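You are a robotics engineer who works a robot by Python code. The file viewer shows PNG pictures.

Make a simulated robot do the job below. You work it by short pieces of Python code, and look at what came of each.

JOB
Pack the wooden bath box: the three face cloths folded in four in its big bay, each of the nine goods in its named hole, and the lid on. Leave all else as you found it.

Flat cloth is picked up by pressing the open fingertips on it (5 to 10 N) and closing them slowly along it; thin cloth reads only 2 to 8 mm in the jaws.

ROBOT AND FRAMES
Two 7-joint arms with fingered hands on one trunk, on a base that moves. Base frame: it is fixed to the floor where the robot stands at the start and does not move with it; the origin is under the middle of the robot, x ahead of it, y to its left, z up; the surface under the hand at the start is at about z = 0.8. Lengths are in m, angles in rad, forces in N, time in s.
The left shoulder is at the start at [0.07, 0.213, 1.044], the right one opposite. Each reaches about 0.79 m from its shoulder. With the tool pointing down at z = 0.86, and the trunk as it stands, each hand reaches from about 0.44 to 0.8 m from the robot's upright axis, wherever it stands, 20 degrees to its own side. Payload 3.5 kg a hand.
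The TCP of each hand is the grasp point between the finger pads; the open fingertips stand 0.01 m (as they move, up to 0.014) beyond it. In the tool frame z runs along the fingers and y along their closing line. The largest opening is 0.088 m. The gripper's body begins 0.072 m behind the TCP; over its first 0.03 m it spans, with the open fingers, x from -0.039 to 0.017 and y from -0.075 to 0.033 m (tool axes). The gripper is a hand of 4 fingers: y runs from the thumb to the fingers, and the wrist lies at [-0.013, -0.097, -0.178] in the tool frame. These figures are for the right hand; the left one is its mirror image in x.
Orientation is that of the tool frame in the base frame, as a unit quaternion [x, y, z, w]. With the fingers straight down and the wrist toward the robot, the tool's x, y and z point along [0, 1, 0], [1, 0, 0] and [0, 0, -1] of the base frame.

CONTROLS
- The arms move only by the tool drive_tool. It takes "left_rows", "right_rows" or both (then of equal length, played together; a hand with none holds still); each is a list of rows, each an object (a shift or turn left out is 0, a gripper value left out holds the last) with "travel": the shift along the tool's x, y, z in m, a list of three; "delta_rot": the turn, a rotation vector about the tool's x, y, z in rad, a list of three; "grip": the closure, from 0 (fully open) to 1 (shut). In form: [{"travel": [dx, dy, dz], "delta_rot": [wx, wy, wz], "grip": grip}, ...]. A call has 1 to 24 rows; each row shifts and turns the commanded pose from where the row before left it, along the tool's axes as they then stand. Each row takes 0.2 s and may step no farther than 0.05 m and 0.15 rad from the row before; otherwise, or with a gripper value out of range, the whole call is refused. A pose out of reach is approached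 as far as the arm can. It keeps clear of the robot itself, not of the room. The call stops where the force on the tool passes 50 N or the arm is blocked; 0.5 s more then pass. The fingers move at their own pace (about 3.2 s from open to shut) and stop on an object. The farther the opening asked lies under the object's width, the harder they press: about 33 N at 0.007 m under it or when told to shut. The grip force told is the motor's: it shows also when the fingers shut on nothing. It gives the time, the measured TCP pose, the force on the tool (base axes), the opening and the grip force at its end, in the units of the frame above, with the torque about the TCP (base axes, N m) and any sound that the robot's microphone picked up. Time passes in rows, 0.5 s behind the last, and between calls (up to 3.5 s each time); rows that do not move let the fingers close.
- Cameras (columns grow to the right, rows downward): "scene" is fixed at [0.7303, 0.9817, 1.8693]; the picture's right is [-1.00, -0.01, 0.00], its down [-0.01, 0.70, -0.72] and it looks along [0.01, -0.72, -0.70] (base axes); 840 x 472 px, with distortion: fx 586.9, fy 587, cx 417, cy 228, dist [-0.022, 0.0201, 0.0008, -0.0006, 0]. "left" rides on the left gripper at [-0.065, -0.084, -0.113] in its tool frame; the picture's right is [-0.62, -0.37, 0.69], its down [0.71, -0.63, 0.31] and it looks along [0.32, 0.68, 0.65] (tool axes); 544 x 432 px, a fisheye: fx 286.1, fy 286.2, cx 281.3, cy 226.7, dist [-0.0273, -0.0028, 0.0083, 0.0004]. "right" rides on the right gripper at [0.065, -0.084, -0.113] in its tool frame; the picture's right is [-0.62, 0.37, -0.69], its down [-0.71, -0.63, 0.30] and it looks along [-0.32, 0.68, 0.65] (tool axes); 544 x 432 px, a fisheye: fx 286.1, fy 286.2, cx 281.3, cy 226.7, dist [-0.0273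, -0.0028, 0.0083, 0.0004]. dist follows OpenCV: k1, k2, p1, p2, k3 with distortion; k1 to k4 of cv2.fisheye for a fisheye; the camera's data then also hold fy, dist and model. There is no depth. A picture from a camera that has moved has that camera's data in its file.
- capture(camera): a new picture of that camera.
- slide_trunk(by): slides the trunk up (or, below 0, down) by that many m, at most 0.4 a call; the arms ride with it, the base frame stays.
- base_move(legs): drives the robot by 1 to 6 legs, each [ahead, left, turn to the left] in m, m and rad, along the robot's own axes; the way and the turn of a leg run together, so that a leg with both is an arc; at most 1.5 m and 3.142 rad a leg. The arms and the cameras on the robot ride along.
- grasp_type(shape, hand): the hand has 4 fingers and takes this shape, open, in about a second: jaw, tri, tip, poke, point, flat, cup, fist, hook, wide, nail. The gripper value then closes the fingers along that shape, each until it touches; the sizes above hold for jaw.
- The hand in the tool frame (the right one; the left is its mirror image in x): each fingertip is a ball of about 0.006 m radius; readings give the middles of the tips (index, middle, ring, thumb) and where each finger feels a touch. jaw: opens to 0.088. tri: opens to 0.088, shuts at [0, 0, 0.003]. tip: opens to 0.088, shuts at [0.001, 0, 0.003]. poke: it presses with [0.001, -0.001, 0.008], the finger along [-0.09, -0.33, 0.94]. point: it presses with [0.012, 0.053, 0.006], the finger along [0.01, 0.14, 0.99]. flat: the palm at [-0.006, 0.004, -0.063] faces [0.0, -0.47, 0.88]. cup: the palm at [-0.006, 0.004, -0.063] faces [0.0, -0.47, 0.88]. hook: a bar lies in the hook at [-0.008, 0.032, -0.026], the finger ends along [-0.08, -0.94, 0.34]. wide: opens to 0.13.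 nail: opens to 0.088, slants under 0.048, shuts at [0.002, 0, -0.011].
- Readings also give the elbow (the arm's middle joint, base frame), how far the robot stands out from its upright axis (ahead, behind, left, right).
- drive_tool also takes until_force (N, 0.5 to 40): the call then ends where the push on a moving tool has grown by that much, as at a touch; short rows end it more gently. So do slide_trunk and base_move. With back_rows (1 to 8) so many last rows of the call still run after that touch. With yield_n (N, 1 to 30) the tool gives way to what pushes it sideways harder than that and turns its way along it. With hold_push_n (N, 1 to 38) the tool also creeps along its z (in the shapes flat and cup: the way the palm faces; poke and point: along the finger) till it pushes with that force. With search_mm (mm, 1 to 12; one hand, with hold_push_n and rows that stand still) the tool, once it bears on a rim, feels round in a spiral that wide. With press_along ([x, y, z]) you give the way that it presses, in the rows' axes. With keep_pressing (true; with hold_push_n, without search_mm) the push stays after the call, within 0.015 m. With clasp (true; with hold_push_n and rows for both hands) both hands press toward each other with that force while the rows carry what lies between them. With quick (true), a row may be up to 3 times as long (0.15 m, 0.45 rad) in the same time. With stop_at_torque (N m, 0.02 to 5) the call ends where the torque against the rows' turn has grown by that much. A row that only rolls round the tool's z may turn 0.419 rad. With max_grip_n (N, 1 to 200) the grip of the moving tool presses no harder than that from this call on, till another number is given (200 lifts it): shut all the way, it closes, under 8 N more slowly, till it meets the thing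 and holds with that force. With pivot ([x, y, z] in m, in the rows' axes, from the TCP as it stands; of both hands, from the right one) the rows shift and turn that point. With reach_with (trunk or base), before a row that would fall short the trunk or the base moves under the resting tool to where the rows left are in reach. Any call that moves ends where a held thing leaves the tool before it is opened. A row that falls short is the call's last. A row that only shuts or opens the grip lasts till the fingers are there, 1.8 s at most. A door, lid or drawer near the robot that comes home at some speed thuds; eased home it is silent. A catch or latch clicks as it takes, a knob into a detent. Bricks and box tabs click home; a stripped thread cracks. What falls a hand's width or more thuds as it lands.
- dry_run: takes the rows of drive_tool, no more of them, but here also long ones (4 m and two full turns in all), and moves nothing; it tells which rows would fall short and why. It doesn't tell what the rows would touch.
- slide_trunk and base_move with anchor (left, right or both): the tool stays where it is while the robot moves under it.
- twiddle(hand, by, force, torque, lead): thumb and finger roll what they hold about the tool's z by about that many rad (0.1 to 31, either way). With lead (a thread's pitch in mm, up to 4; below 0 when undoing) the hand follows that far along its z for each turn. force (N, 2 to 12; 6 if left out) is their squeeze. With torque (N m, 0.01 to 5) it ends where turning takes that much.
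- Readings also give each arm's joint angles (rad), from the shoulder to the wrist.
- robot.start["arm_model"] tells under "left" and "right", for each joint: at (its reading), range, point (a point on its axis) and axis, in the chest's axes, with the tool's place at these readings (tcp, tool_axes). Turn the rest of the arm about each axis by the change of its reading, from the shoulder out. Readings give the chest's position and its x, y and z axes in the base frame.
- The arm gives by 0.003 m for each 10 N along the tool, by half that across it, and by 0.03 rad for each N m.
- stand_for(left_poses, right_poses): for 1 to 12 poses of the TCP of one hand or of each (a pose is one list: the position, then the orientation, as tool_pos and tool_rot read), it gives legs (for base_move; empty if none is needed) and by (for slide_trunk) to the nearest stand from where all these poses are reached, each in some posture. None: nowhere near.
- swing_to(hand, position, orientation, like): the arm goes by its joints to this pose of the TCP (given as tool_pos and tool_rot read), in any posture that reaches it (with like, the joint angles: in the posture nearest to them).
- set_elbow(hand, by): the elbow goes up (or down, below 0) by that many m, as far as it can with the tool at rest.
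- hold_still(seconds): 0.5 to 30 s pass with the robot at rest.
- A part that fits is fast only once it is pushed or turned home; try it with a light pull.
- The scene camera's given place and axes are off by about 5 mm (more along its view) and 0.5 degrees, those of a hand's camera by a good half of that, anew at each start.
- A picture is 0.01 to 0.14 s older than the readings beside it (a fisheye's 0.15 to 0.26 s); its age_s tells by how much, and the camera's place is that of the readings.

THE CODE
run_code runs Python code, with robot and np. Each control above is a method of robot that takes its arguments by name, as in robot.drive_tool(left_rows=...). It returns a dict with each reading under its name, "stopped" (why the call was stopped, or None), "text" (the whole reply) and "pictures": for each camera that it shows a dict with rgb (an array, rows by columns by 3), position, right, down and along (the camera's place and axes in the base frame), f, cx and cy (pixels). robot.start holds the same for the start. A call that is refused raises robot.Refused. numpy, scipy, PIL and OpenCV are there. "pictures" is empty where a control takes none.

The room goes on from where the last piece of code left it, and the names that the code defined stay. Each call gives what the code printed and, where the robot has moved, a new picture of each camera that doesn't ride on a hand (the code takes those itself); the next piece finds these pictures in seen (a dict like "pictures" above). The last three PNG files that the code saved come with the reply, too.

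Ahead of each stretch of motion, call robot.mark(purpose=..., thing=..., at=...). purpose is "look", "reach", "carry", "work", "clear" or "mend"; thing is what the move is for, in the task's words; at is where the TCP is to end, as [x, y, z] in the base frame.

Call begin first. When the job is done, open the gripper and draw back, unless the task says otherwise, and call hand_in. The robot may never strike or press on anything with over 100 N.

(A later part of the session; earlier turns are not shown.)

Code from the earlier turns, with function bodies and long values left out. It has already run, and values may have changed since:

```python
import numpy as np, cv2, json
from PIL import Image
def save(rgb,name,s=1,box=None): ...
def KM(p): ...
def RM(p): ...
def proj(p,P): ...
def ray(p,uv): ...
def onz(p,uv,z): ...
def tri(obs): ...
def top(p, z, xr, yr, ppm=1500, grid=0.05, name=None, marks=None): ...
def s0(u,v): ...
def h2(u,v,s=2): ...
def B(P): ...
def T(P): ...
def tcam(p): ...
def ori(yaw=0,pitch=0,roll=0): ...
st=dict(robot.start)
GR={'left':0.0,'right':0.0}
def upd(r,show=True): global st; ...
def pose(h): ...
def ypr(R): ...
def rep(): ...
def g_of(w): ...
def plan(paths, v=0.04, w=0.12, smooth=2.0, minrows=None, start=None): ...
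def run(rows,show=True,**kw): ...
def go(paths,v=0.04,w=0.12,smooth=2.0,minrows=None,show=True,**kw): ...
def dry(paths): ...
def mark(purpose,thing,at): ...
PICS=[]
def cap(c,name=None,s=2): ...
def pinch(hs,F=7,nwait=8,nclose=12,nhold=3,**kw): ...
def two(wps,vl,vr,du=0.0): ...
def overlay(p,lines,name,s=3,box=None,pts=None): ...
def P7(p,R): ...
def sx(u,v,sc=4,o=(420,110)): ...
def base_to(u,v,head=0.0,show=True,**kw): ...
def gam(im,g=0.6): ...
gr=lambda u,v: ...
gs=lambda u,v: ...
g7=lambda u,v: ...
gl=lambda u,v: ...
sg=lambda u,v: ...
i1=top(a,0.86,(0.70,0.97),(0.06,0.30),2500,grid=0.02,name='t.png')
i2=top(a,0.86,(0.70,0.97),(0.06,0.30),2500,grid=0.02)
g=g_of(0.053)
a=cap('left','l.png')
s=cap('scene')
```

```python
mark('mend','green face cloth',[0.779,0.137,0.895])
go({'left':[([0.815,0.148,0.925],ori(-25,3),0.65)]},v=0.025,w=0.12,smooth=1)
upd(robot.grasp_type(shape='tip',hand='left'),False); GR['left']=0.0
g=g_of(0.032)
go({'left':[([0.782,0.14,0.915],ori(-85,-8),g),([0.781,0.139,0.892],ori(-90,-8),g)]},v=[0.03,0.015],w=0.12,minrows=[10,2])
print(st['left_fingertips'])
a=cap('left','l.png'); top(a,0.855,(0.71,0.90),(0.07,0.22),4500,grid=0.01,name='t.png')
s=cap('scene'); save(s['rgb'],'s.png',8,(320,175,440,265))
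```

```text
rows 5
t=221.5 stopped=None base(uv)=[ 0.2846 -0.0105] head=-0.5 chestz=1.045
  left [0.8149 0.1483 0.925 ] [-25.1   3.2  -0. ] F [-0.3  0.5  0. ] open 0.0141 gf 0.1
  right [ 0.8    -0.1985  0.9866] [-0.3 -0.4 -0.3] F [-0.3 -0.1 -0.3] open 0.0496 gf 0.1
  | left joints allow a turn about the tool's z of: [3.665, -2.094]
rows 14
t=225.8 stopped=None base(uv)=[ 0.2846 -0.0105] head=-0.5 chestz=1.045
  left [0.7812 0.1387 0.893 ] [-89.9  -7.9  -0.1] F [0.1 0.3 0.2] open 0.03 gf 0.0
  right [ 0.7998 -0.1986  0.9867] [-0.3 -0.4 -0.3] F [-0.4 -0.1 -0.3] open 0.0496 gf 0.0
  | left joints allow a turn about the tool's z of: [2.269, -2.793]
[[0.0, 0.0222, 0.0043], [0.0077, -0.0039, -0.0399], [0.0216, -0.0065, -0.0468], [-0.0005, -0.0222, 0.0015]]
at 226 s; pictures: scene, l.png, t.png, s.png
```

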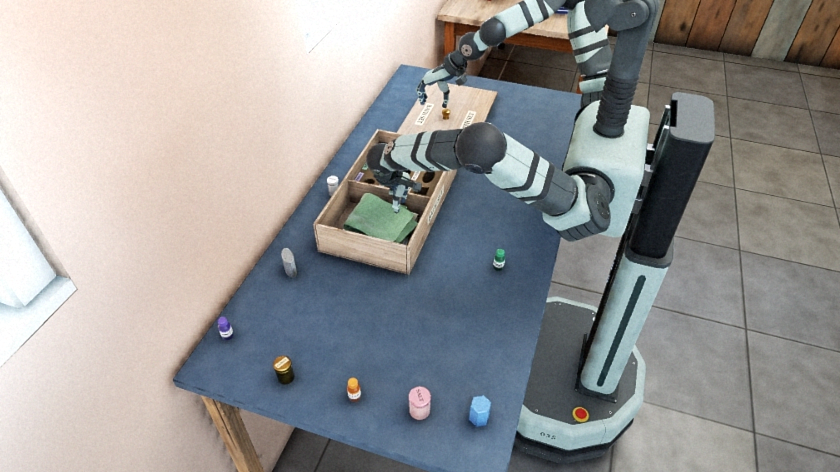

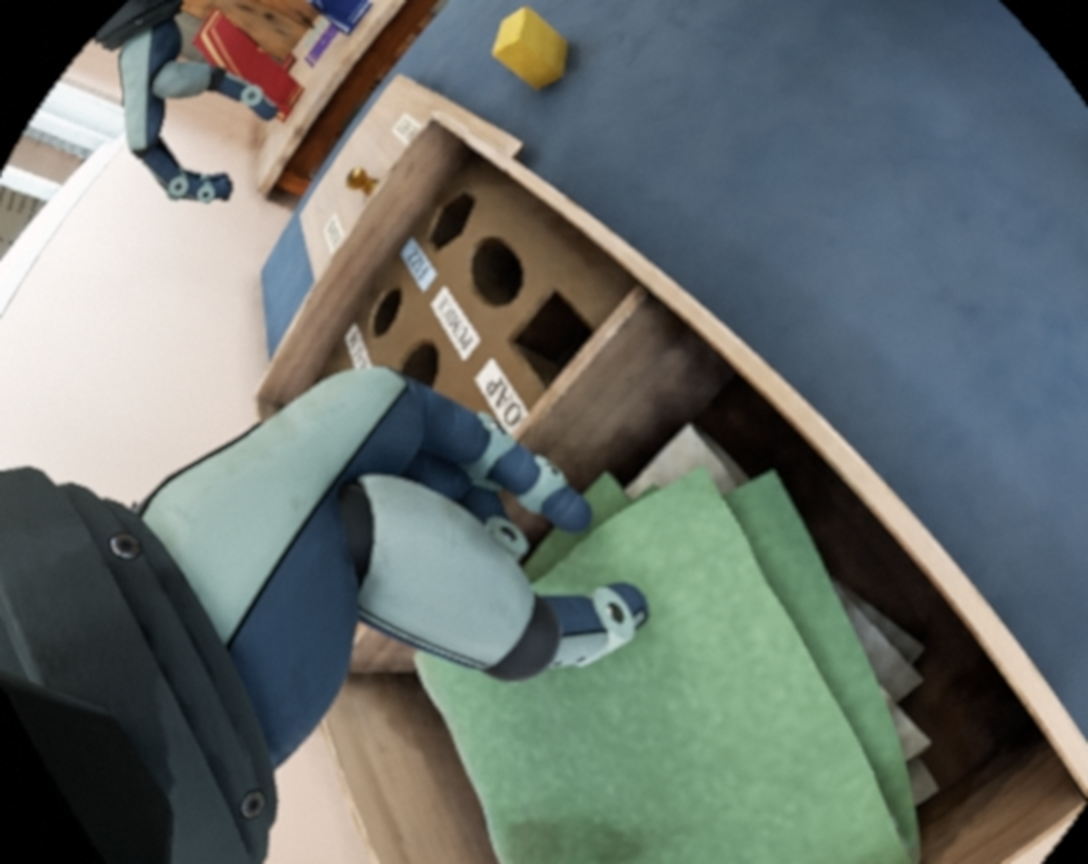

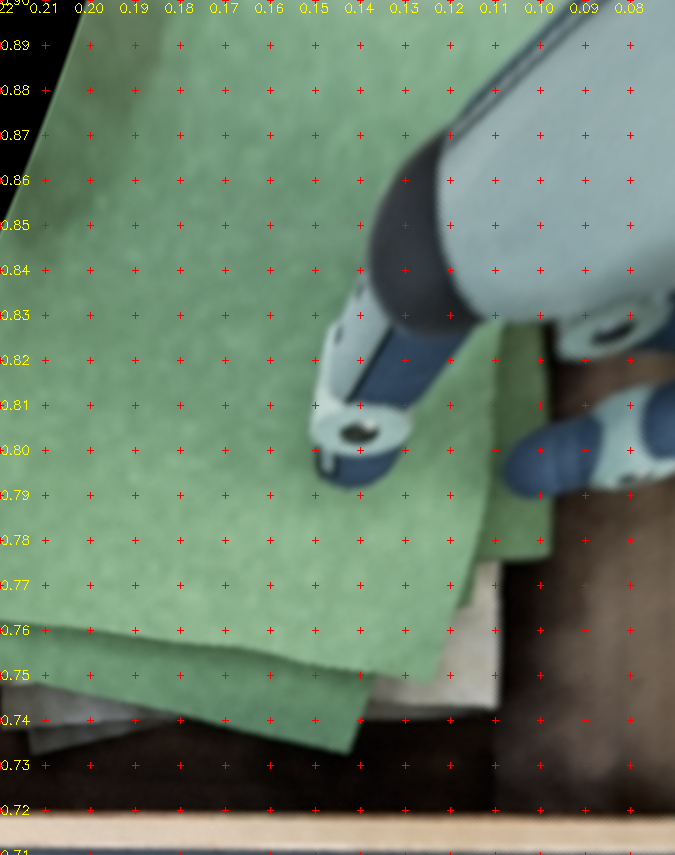

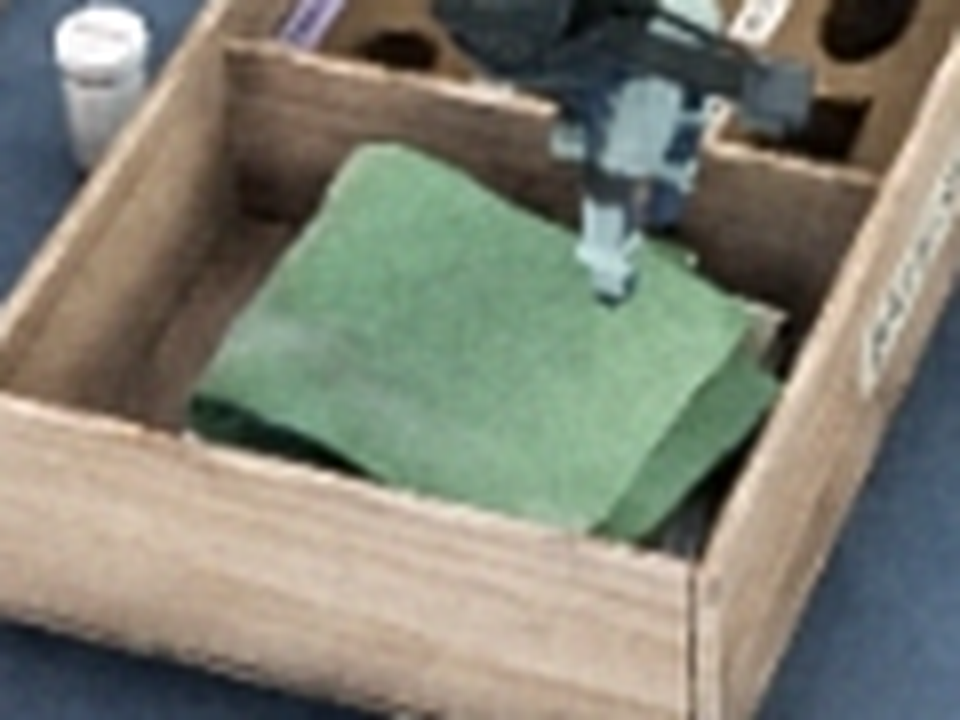

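```python
G6=a; G5=[p for p in PICS if p['cam']=='left'][-2]; G4=[p for p in PICS if p['cam']=='left'][-4]
print(G5['tool'][0],G4['tool'][0])
for n,u5,u6 in [('L1',(803,750),(703,464)),('L2',(815,825),(775,471)),('L3',(817,655),(640,497)),('L4',(852,565),(606,472)),('white',(946,683),(690,423))]:
    print(n,*tri([(G5,h2(*u5)),(G6,h2(*u6))]))
print('div top near end',tri([(G5,h2(1066,716)),(G6,h2(646,292))]))
i1=top(G5,0.856,(0.72,0.84),(0.07,0.17),6000,grid=0.01); i2=top(G6,0.856,(0.72,0.84),(0.07,0.17),6000,grid=0.01); Image.fromarray(np.hstack([i1,i2])).save('t.png')
print(proj(G6,G6['tool'][0]+G6['tool'][1].apply(np.array(st['left_fingertips'])))*2)
```

```text
[0.8229 0.1484 0.8707] [0.8471 0.1329 0.8775]
L1 [0.7483 0.1266 0.8603] [0.0011159526799637822, 0.0011159526799640537]
L2 [0.7349 0.1391 0.8436] [0.001010059250995834, 0.0010100592509958307]
L3 [0.7698 0.1157 0.8541] [0.002498542413441073, 0.0024985424134411033]
L4 [0.7775 0.0977 0.8541] [0.0003882280271988912, 0.0003882280271992799]
white [0.746  0.0986 0.8358] [0.00033621571956813615, 0.0003362157195679746]
div top near end (array([0.7204, 0.0824, 0.8824]), [0.0009092139142322678, 0.0009092139142321796])
[[568.2848 505.2514]
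 [456.8233 559.1108]
 [404.1986 598.8363]
 [628.1282 621.6328]]
at 226 s; pictures: t.png
```

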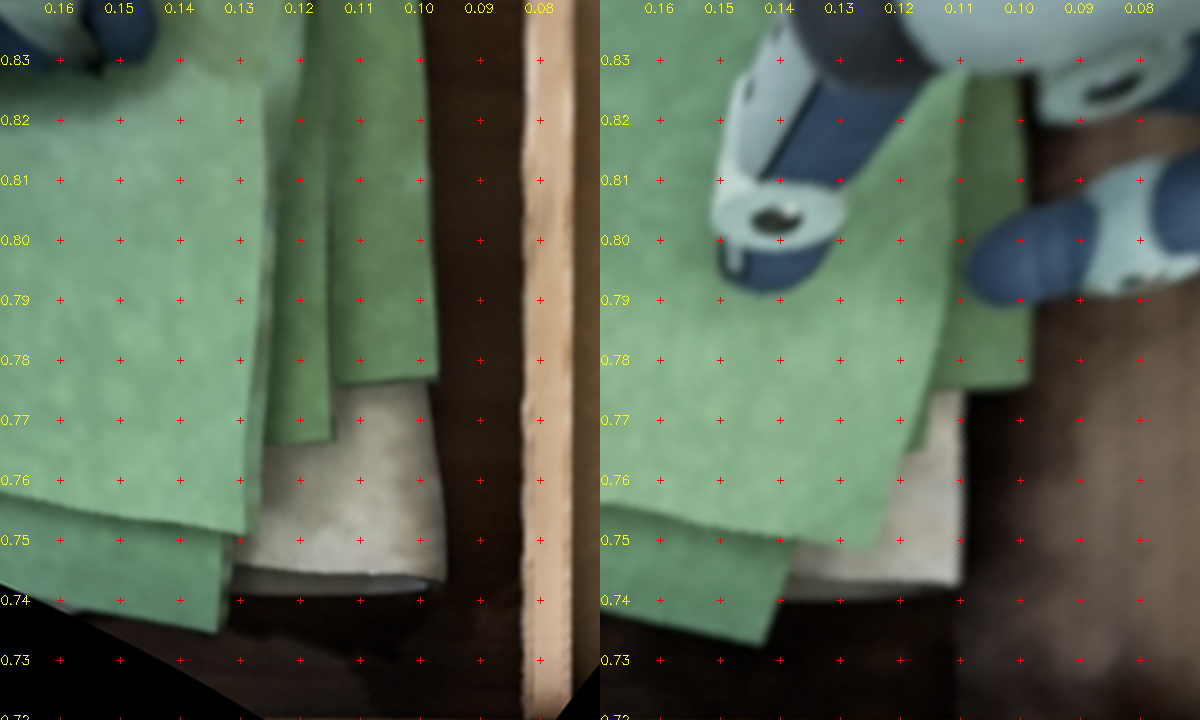

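```python
mark('mend','green face cloth',[0.785,0.143,0.868])
go({'left':[([0.785,0.1345,0.885],ori(-90,-10)),([0.785,0.1345,0.863],ori(-90,-10)),(None,None)]},v=0.008,minrows=[1,1,2],smooth=1,until_force=4)
a=cap('left','l0.png')
if not st['stopped']:
    go({'left':[([0.785,0.141,0.864],ori(-90,-14),0.83),([0.785,0.144,0.869],ori(-90,-16),1.0),(None,None)]},v=0.008,minrows=[5,4,4],smooth=0)
    print(st['left_fingertips'])
    a=cap('left','l.png')
s=cap('scene'); save(s['rgb'],'s.png',8,(320,175,440,265))
```

```text
rows 7
t=227.7 stopped=None base(uv)=[ 0.2846 -0.0105] head=-0.5 chestz=1.045
  left [0.7844 0.1343 0.8626] [-89.9 -10.1   0.1] F [-0.2 -0.1  0.8] open 0.0318 gf 0.0
  right [ 0.7998 -0.1986  0.9868] [-0.2 -0.5 -0.2] F [-0.5 -0.1 -0.3] open 0.0496 gf 0.0
  | left_mean force: [-0.19, 0.15, 0.74] | right_mean force: [-0.48, 0.04, -0.4] | left joints allow a turn about the tool's z of: [2.269, -2.793]
rows 13
t=230.3 stopped=None base(uv)=[ 0.2846 -0.0105] head=-0.5 chestz=1.045
  left [0.7851 0.1444 0.8686] [-89.9 -15.9  -0.1] F [0.  0.  0.3] open 0.0059 gf 33.0
  right [ 0.7999 -0.1986  0.9867] [-0.2 -0.5 -0.2] F [-0.5 -0.3 -0.3] open 0.0496 gf 0.1
  | left_mean force: [0.08, 0.11, 0.24] | right_mean force: [-0.55, -0.06, -0.36] | left joints allow a turn about the tool's z of: [2.094, -2.443]
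[[-0.0018, 0.0054, 0.0008], [0.0074, -0.0024, -0.0493], [0.0206, -0.0033, -0.0556], [-0.0003, -0.0074, 0.001]]
at 231 s; pictures: scene, l0.png, l.png, s.png
```

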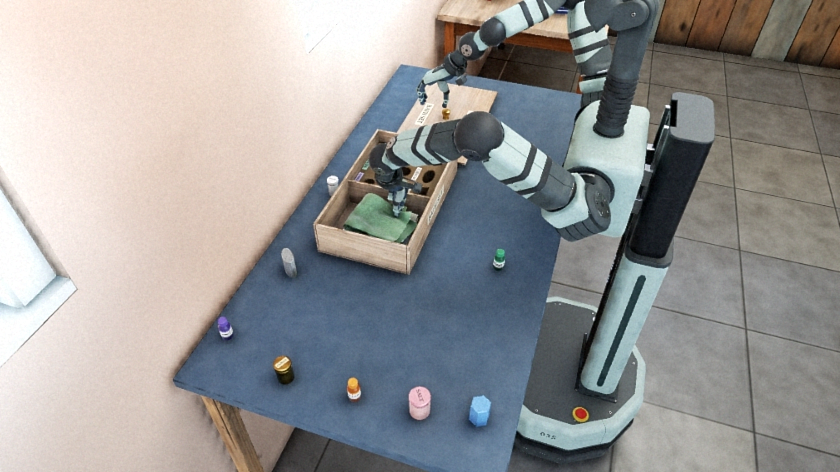

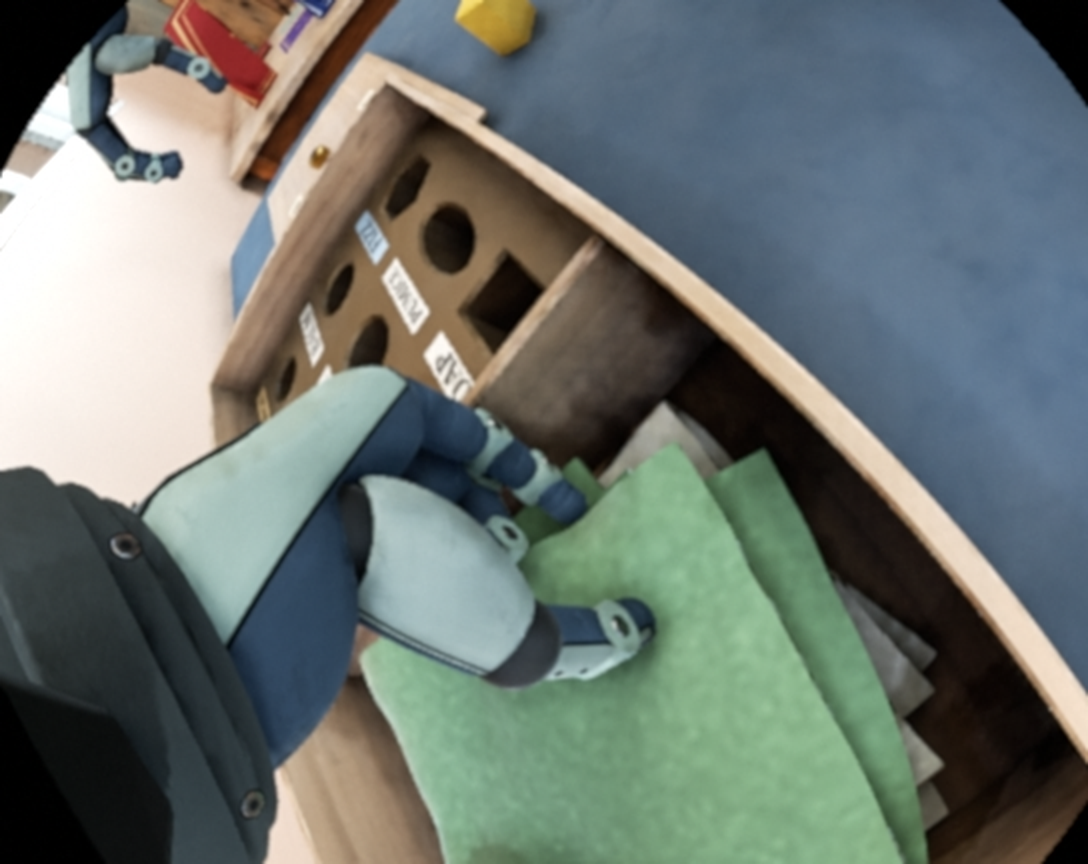

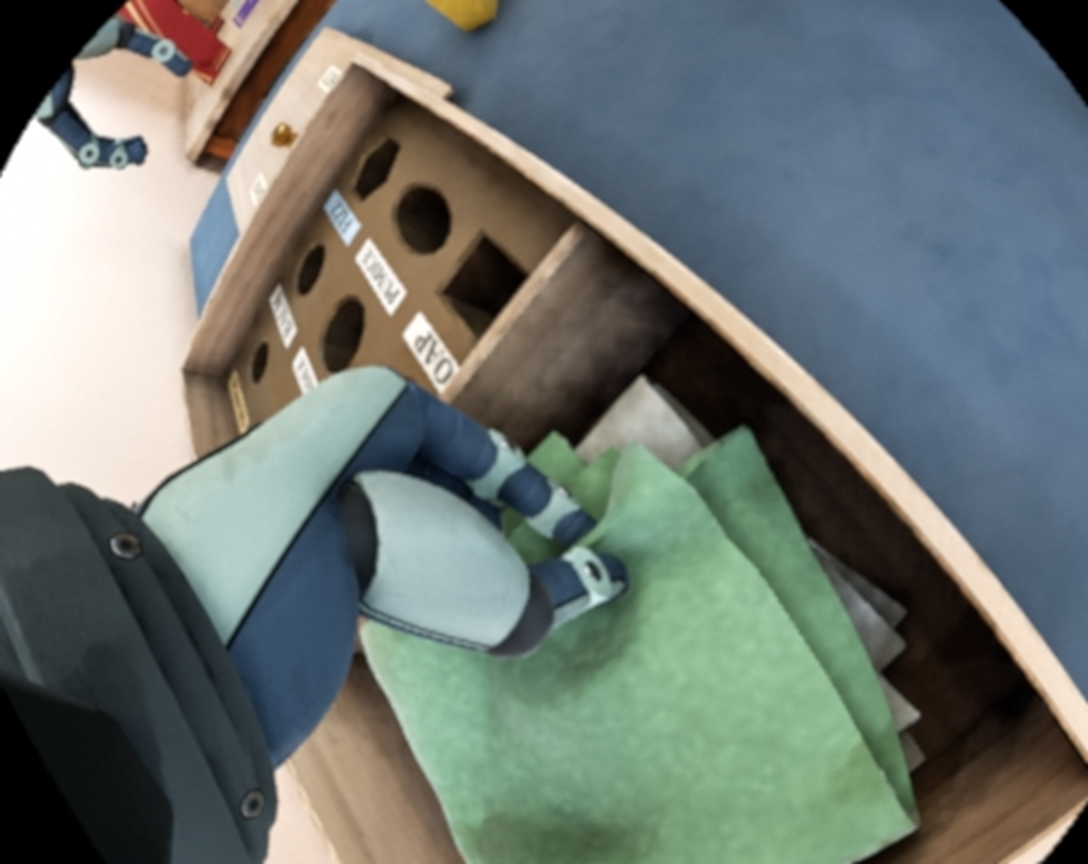

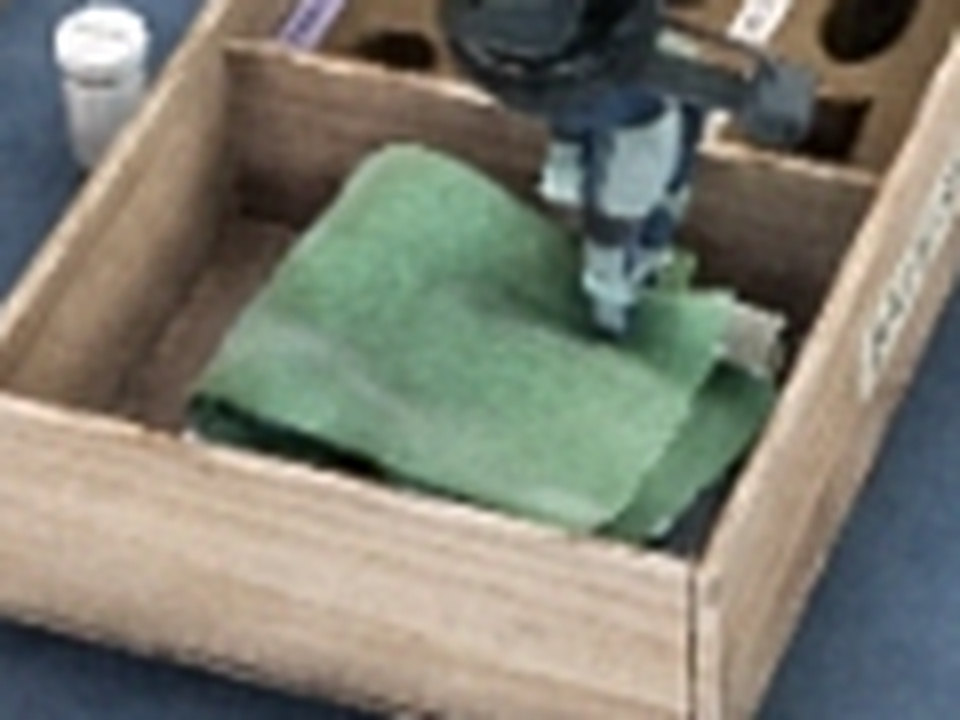

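```python
G7=a
go({'left':[([0.79,0.146,0.902],ori(-88,-16))]},v=0.01,smooth=1)
print(st['left_fingertips'])
a=cap('left','l.png'); b=cap('right'); save(b['rgb'],'r.png',5,(0,0,200,150))
s=cap('scene'); save(s['rgb'],'s.png',8,(320,175,440,265))
```

```text
rows 5
t=232.1 stopped=None base(uv)=[ 0.2846 -0.0105] head=-0.5 chestz=1.045
  left [0.79   0.1454 0.9023] [-88.1 -15.8  -0.1] F [-0.2  0.5  0.1] open 0.0059 gf 33.1
  right [ 0.7999 -0.1985  0.9867] [-0.2 -0.5 -0.2] F [-0.5 -0.3 -0.3] open 0.0496 gf 0.1
  | left joints allow a turn about the tool's z of: [2.443, -2.269]
[[-0.0018, 0.0054, 0.0008], [0.0074, -0.0024, -0.0493], [0.0206, -0.0033, -0.0556], [-0.0003, -0.0074, 0.001]]
at 232 s; pictures: scene, l.png, r.png, s.png
```

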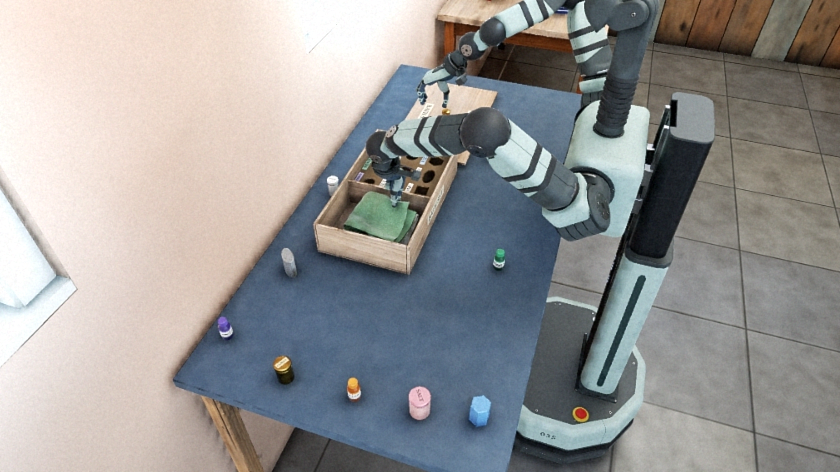

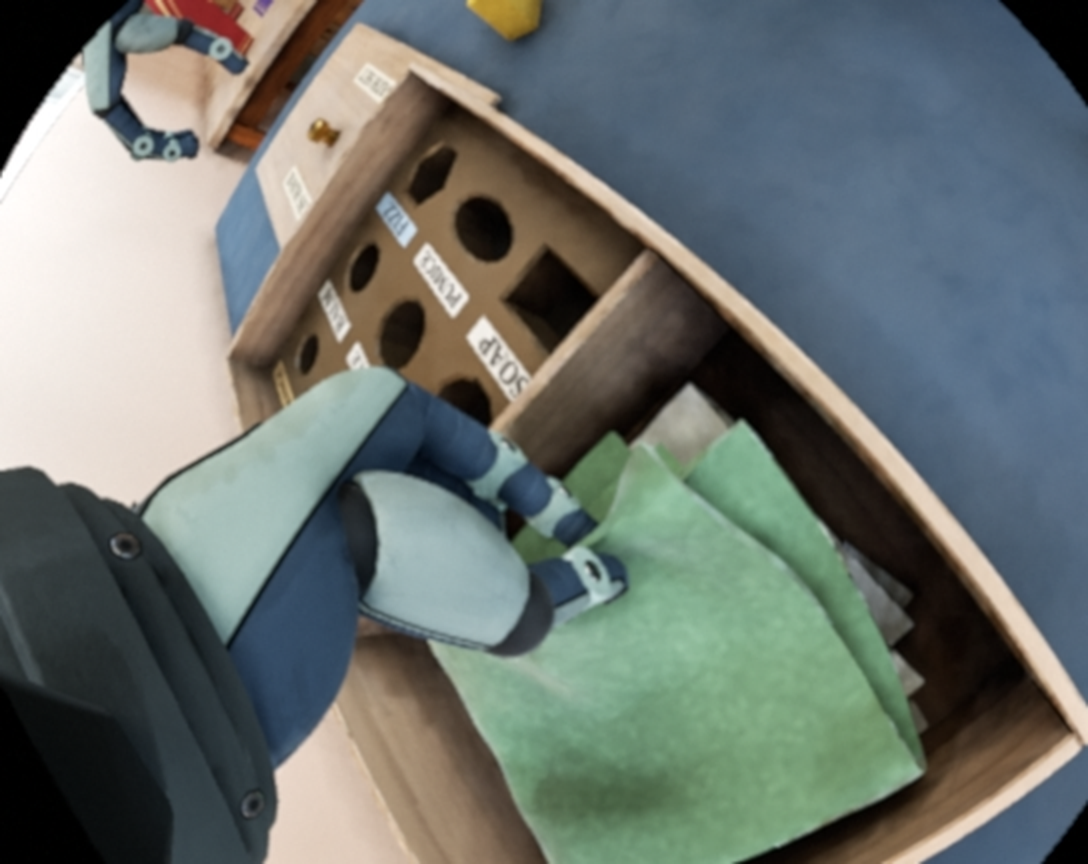

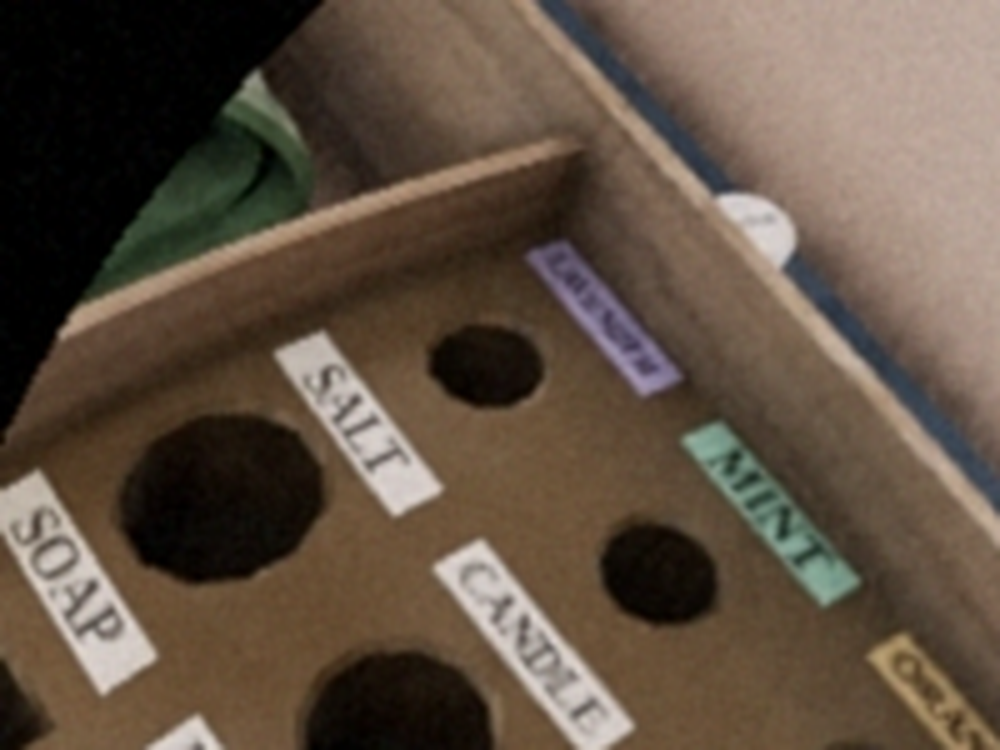

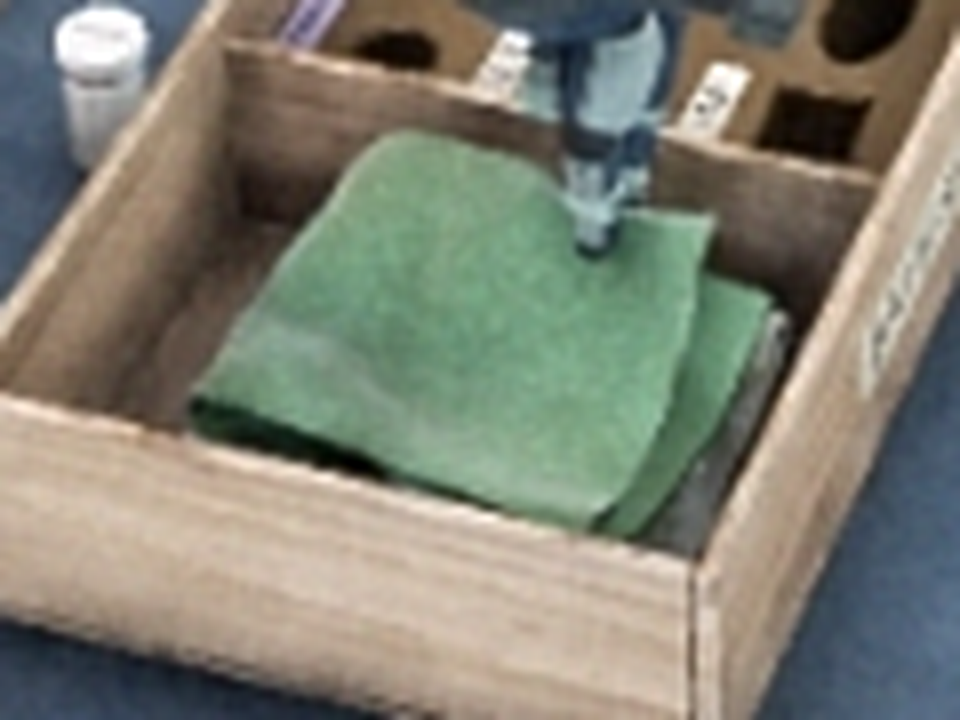

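```python
mark('mend','green face cloth',[0.82,0.125,0.88])
go({'left':[([0.822,0.127,0.902],ori(-78,-12)),([0.821,0.124,0.881],ori(-78,-8))]},v=0.008,smooth=1.5)
a=cap('left','l.png'); top(a,0.86,(0.71,0.92),(0.07,0.28),3500,grid=0.02,name='t.png')
s=cap('scene'); save(s['rgb'],'s.png',8,(320,175,440,265))
```

```text
rows 9
t=234.1 stopped=None base(uv)=[ 0.2846 -0.0105] head=-0.5 chestz=1.045
  left [0.8212 0.124  0.8811] [-78.   -8.2   0.3] F [0.1 0.4 0.1] open 0.0056 gf 33.2
  right [ 0.8    -0.1983  0.9867] [-0.2 -0.5 -0.2] F [-0.5 -0.3 -0.4] open 0.0496 gf 0.0
  | left joints allow a turn about the tool's z of: [2.793, -2.618]
at 234 s; pictures: scene, l.png, t.png, s.png
```

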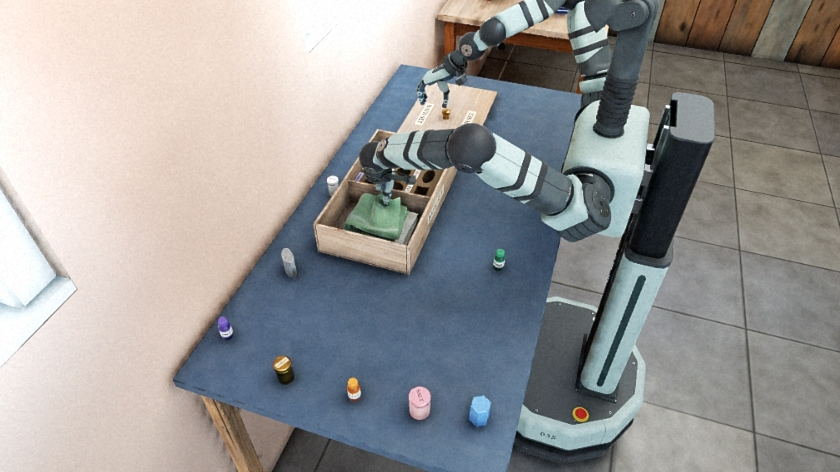

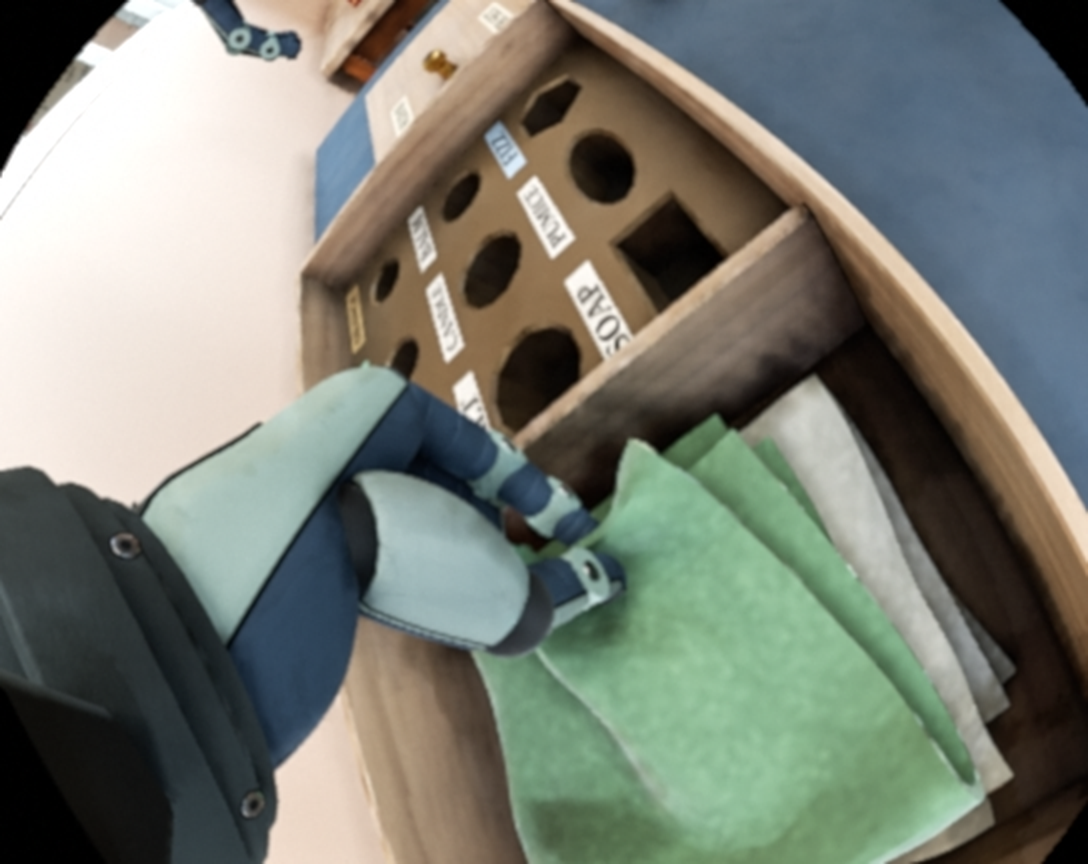

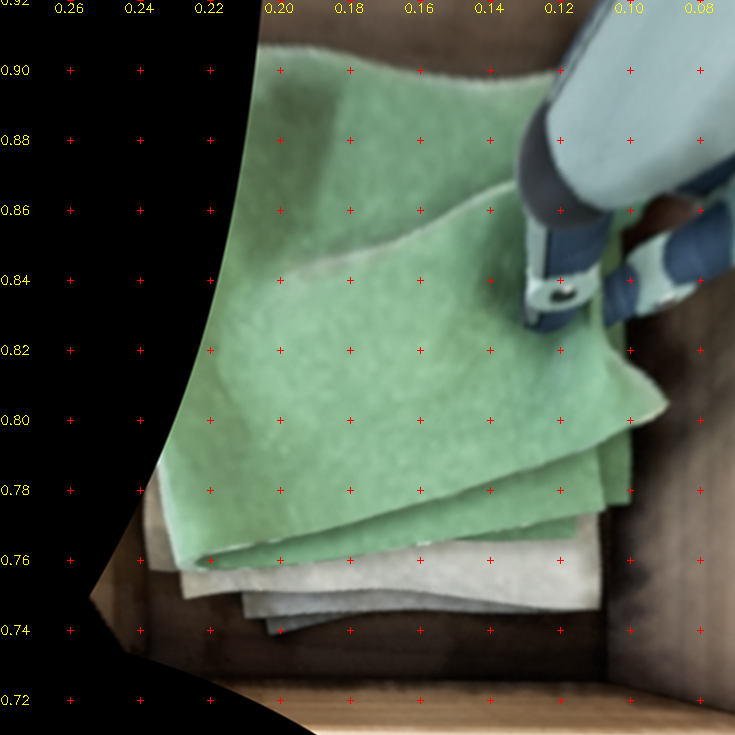

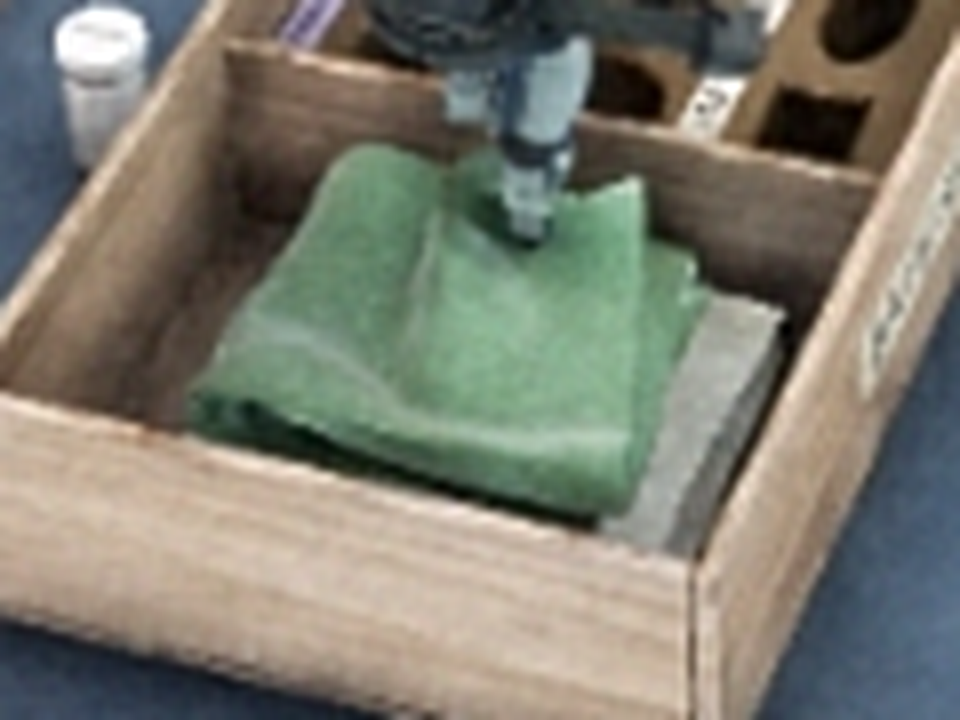

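```python
go({'left':[([0.826,0.132,0.905],ori(-78,-10)),([0.838,0.14,0.925],ori(-78,-12)),([0.836,0.132,0.90],ori(-78,-10)),([0.819,0.125,0.881],ori(-78,-8))]},v=0.008,smooth=1.5)
a=cap('left','l.png'); top(a,0.86,(0.71,0.94),(0.07,0.28),3500,grid=0.02,name='t.png')
s=cap('scene'); save(s['rgb'],'s.png',8,(320,175,440,265))
```

```text
rows 15
t=237.5 stopped=None base(uv)=[ 0.2846 -0.0105] head=-0.5 chestz=1.045
  left [0.8195 0.1254 0.8806] [-78.   -7.9  -0.2] F [0.2 0.4 0.4] open 0.0056 gf 32.2
  right [ 0.7999 -0.1986  0.9867] [-0.2 -0.5 -0.2] F [-0.5 -0.2 -0.4] open 0.0496 gf 0.0
  | left joints allow a turn about the tool's z of: [2.793, -2.618]
at 238 s; pictures: scene, l.png, t.png, s.png
```

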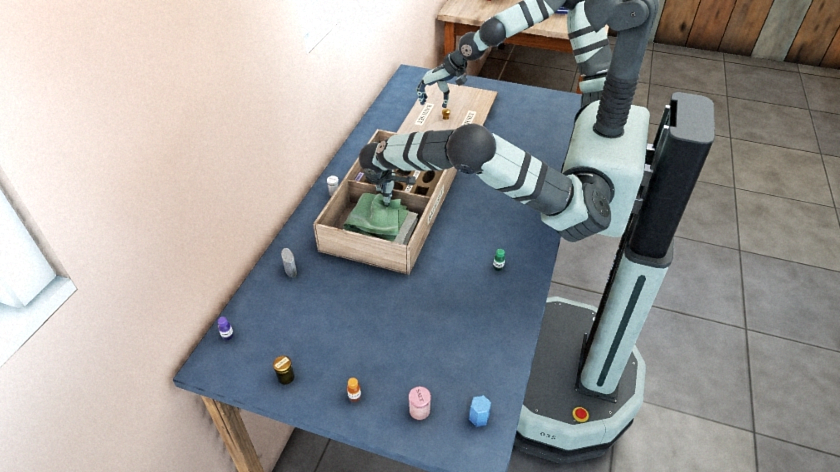

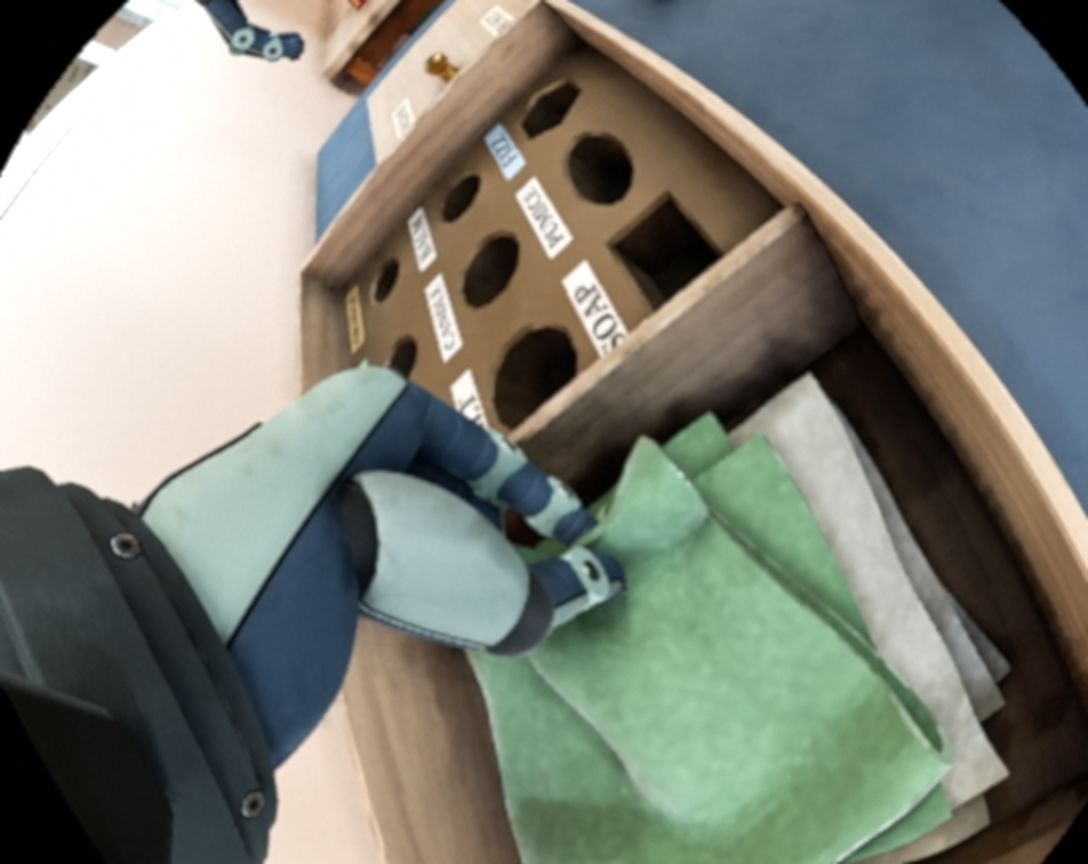

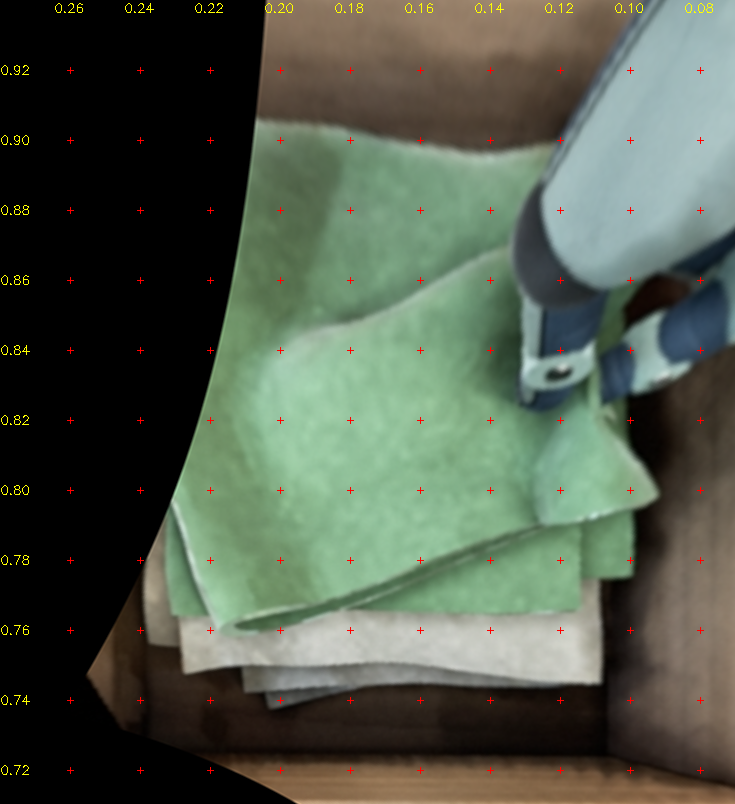

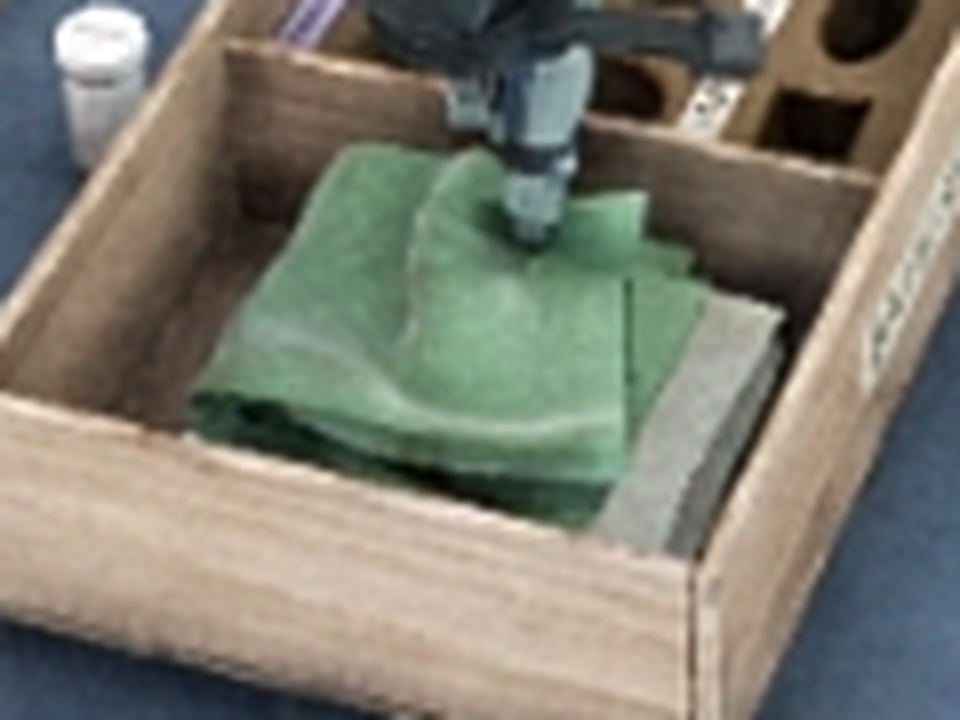

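```python
g=g_of(0.018)
go({'left':[([0.808,0.128,0.886],ori(-84,-6)),([0.807,0.127,0.878],ori(-85,-4)),([0.807,0.125,0.879],ori(-85,-2),g),([0.807,0.118,0.915],ori(-80,0),g),([0.80,0.16,0.96],ori(-35,0),g_of(0.035))]},v=[0.008,0.008,0.01,0.02,0.03],minrows=[1,1,4,1,1],smooth=1)
a=cap('left','l.png'); top(a,0.86,(0.71,0.94),(0.07,0.28),3500,grid=0.02,name='t.png')
s=cap('scene'); save(s['rgb'],'s.png',8,(320,175,440,265))
```

```text
rows 17
t=241.4 stopped=None base(uv)=[ 0.2846 -0.0105] head=-0.5 chestz=1.045
  left [0.8006 0.16   0.9599] [-35.1   0.    0.1] F [-0.1  0.3  0. ] open 0.0337 gf 0.0
  right [ 0.8    -0.1983  0.9867] [-0.2 -0.5 -0.2] F [-0.5  0.  -0.4] open 0.0496 gf 0.2
  | left joints allow a turn about the tool's z of: [3.665, -2.269]
at 241 s; pictures: scene, l.png, t.png, s.png
```

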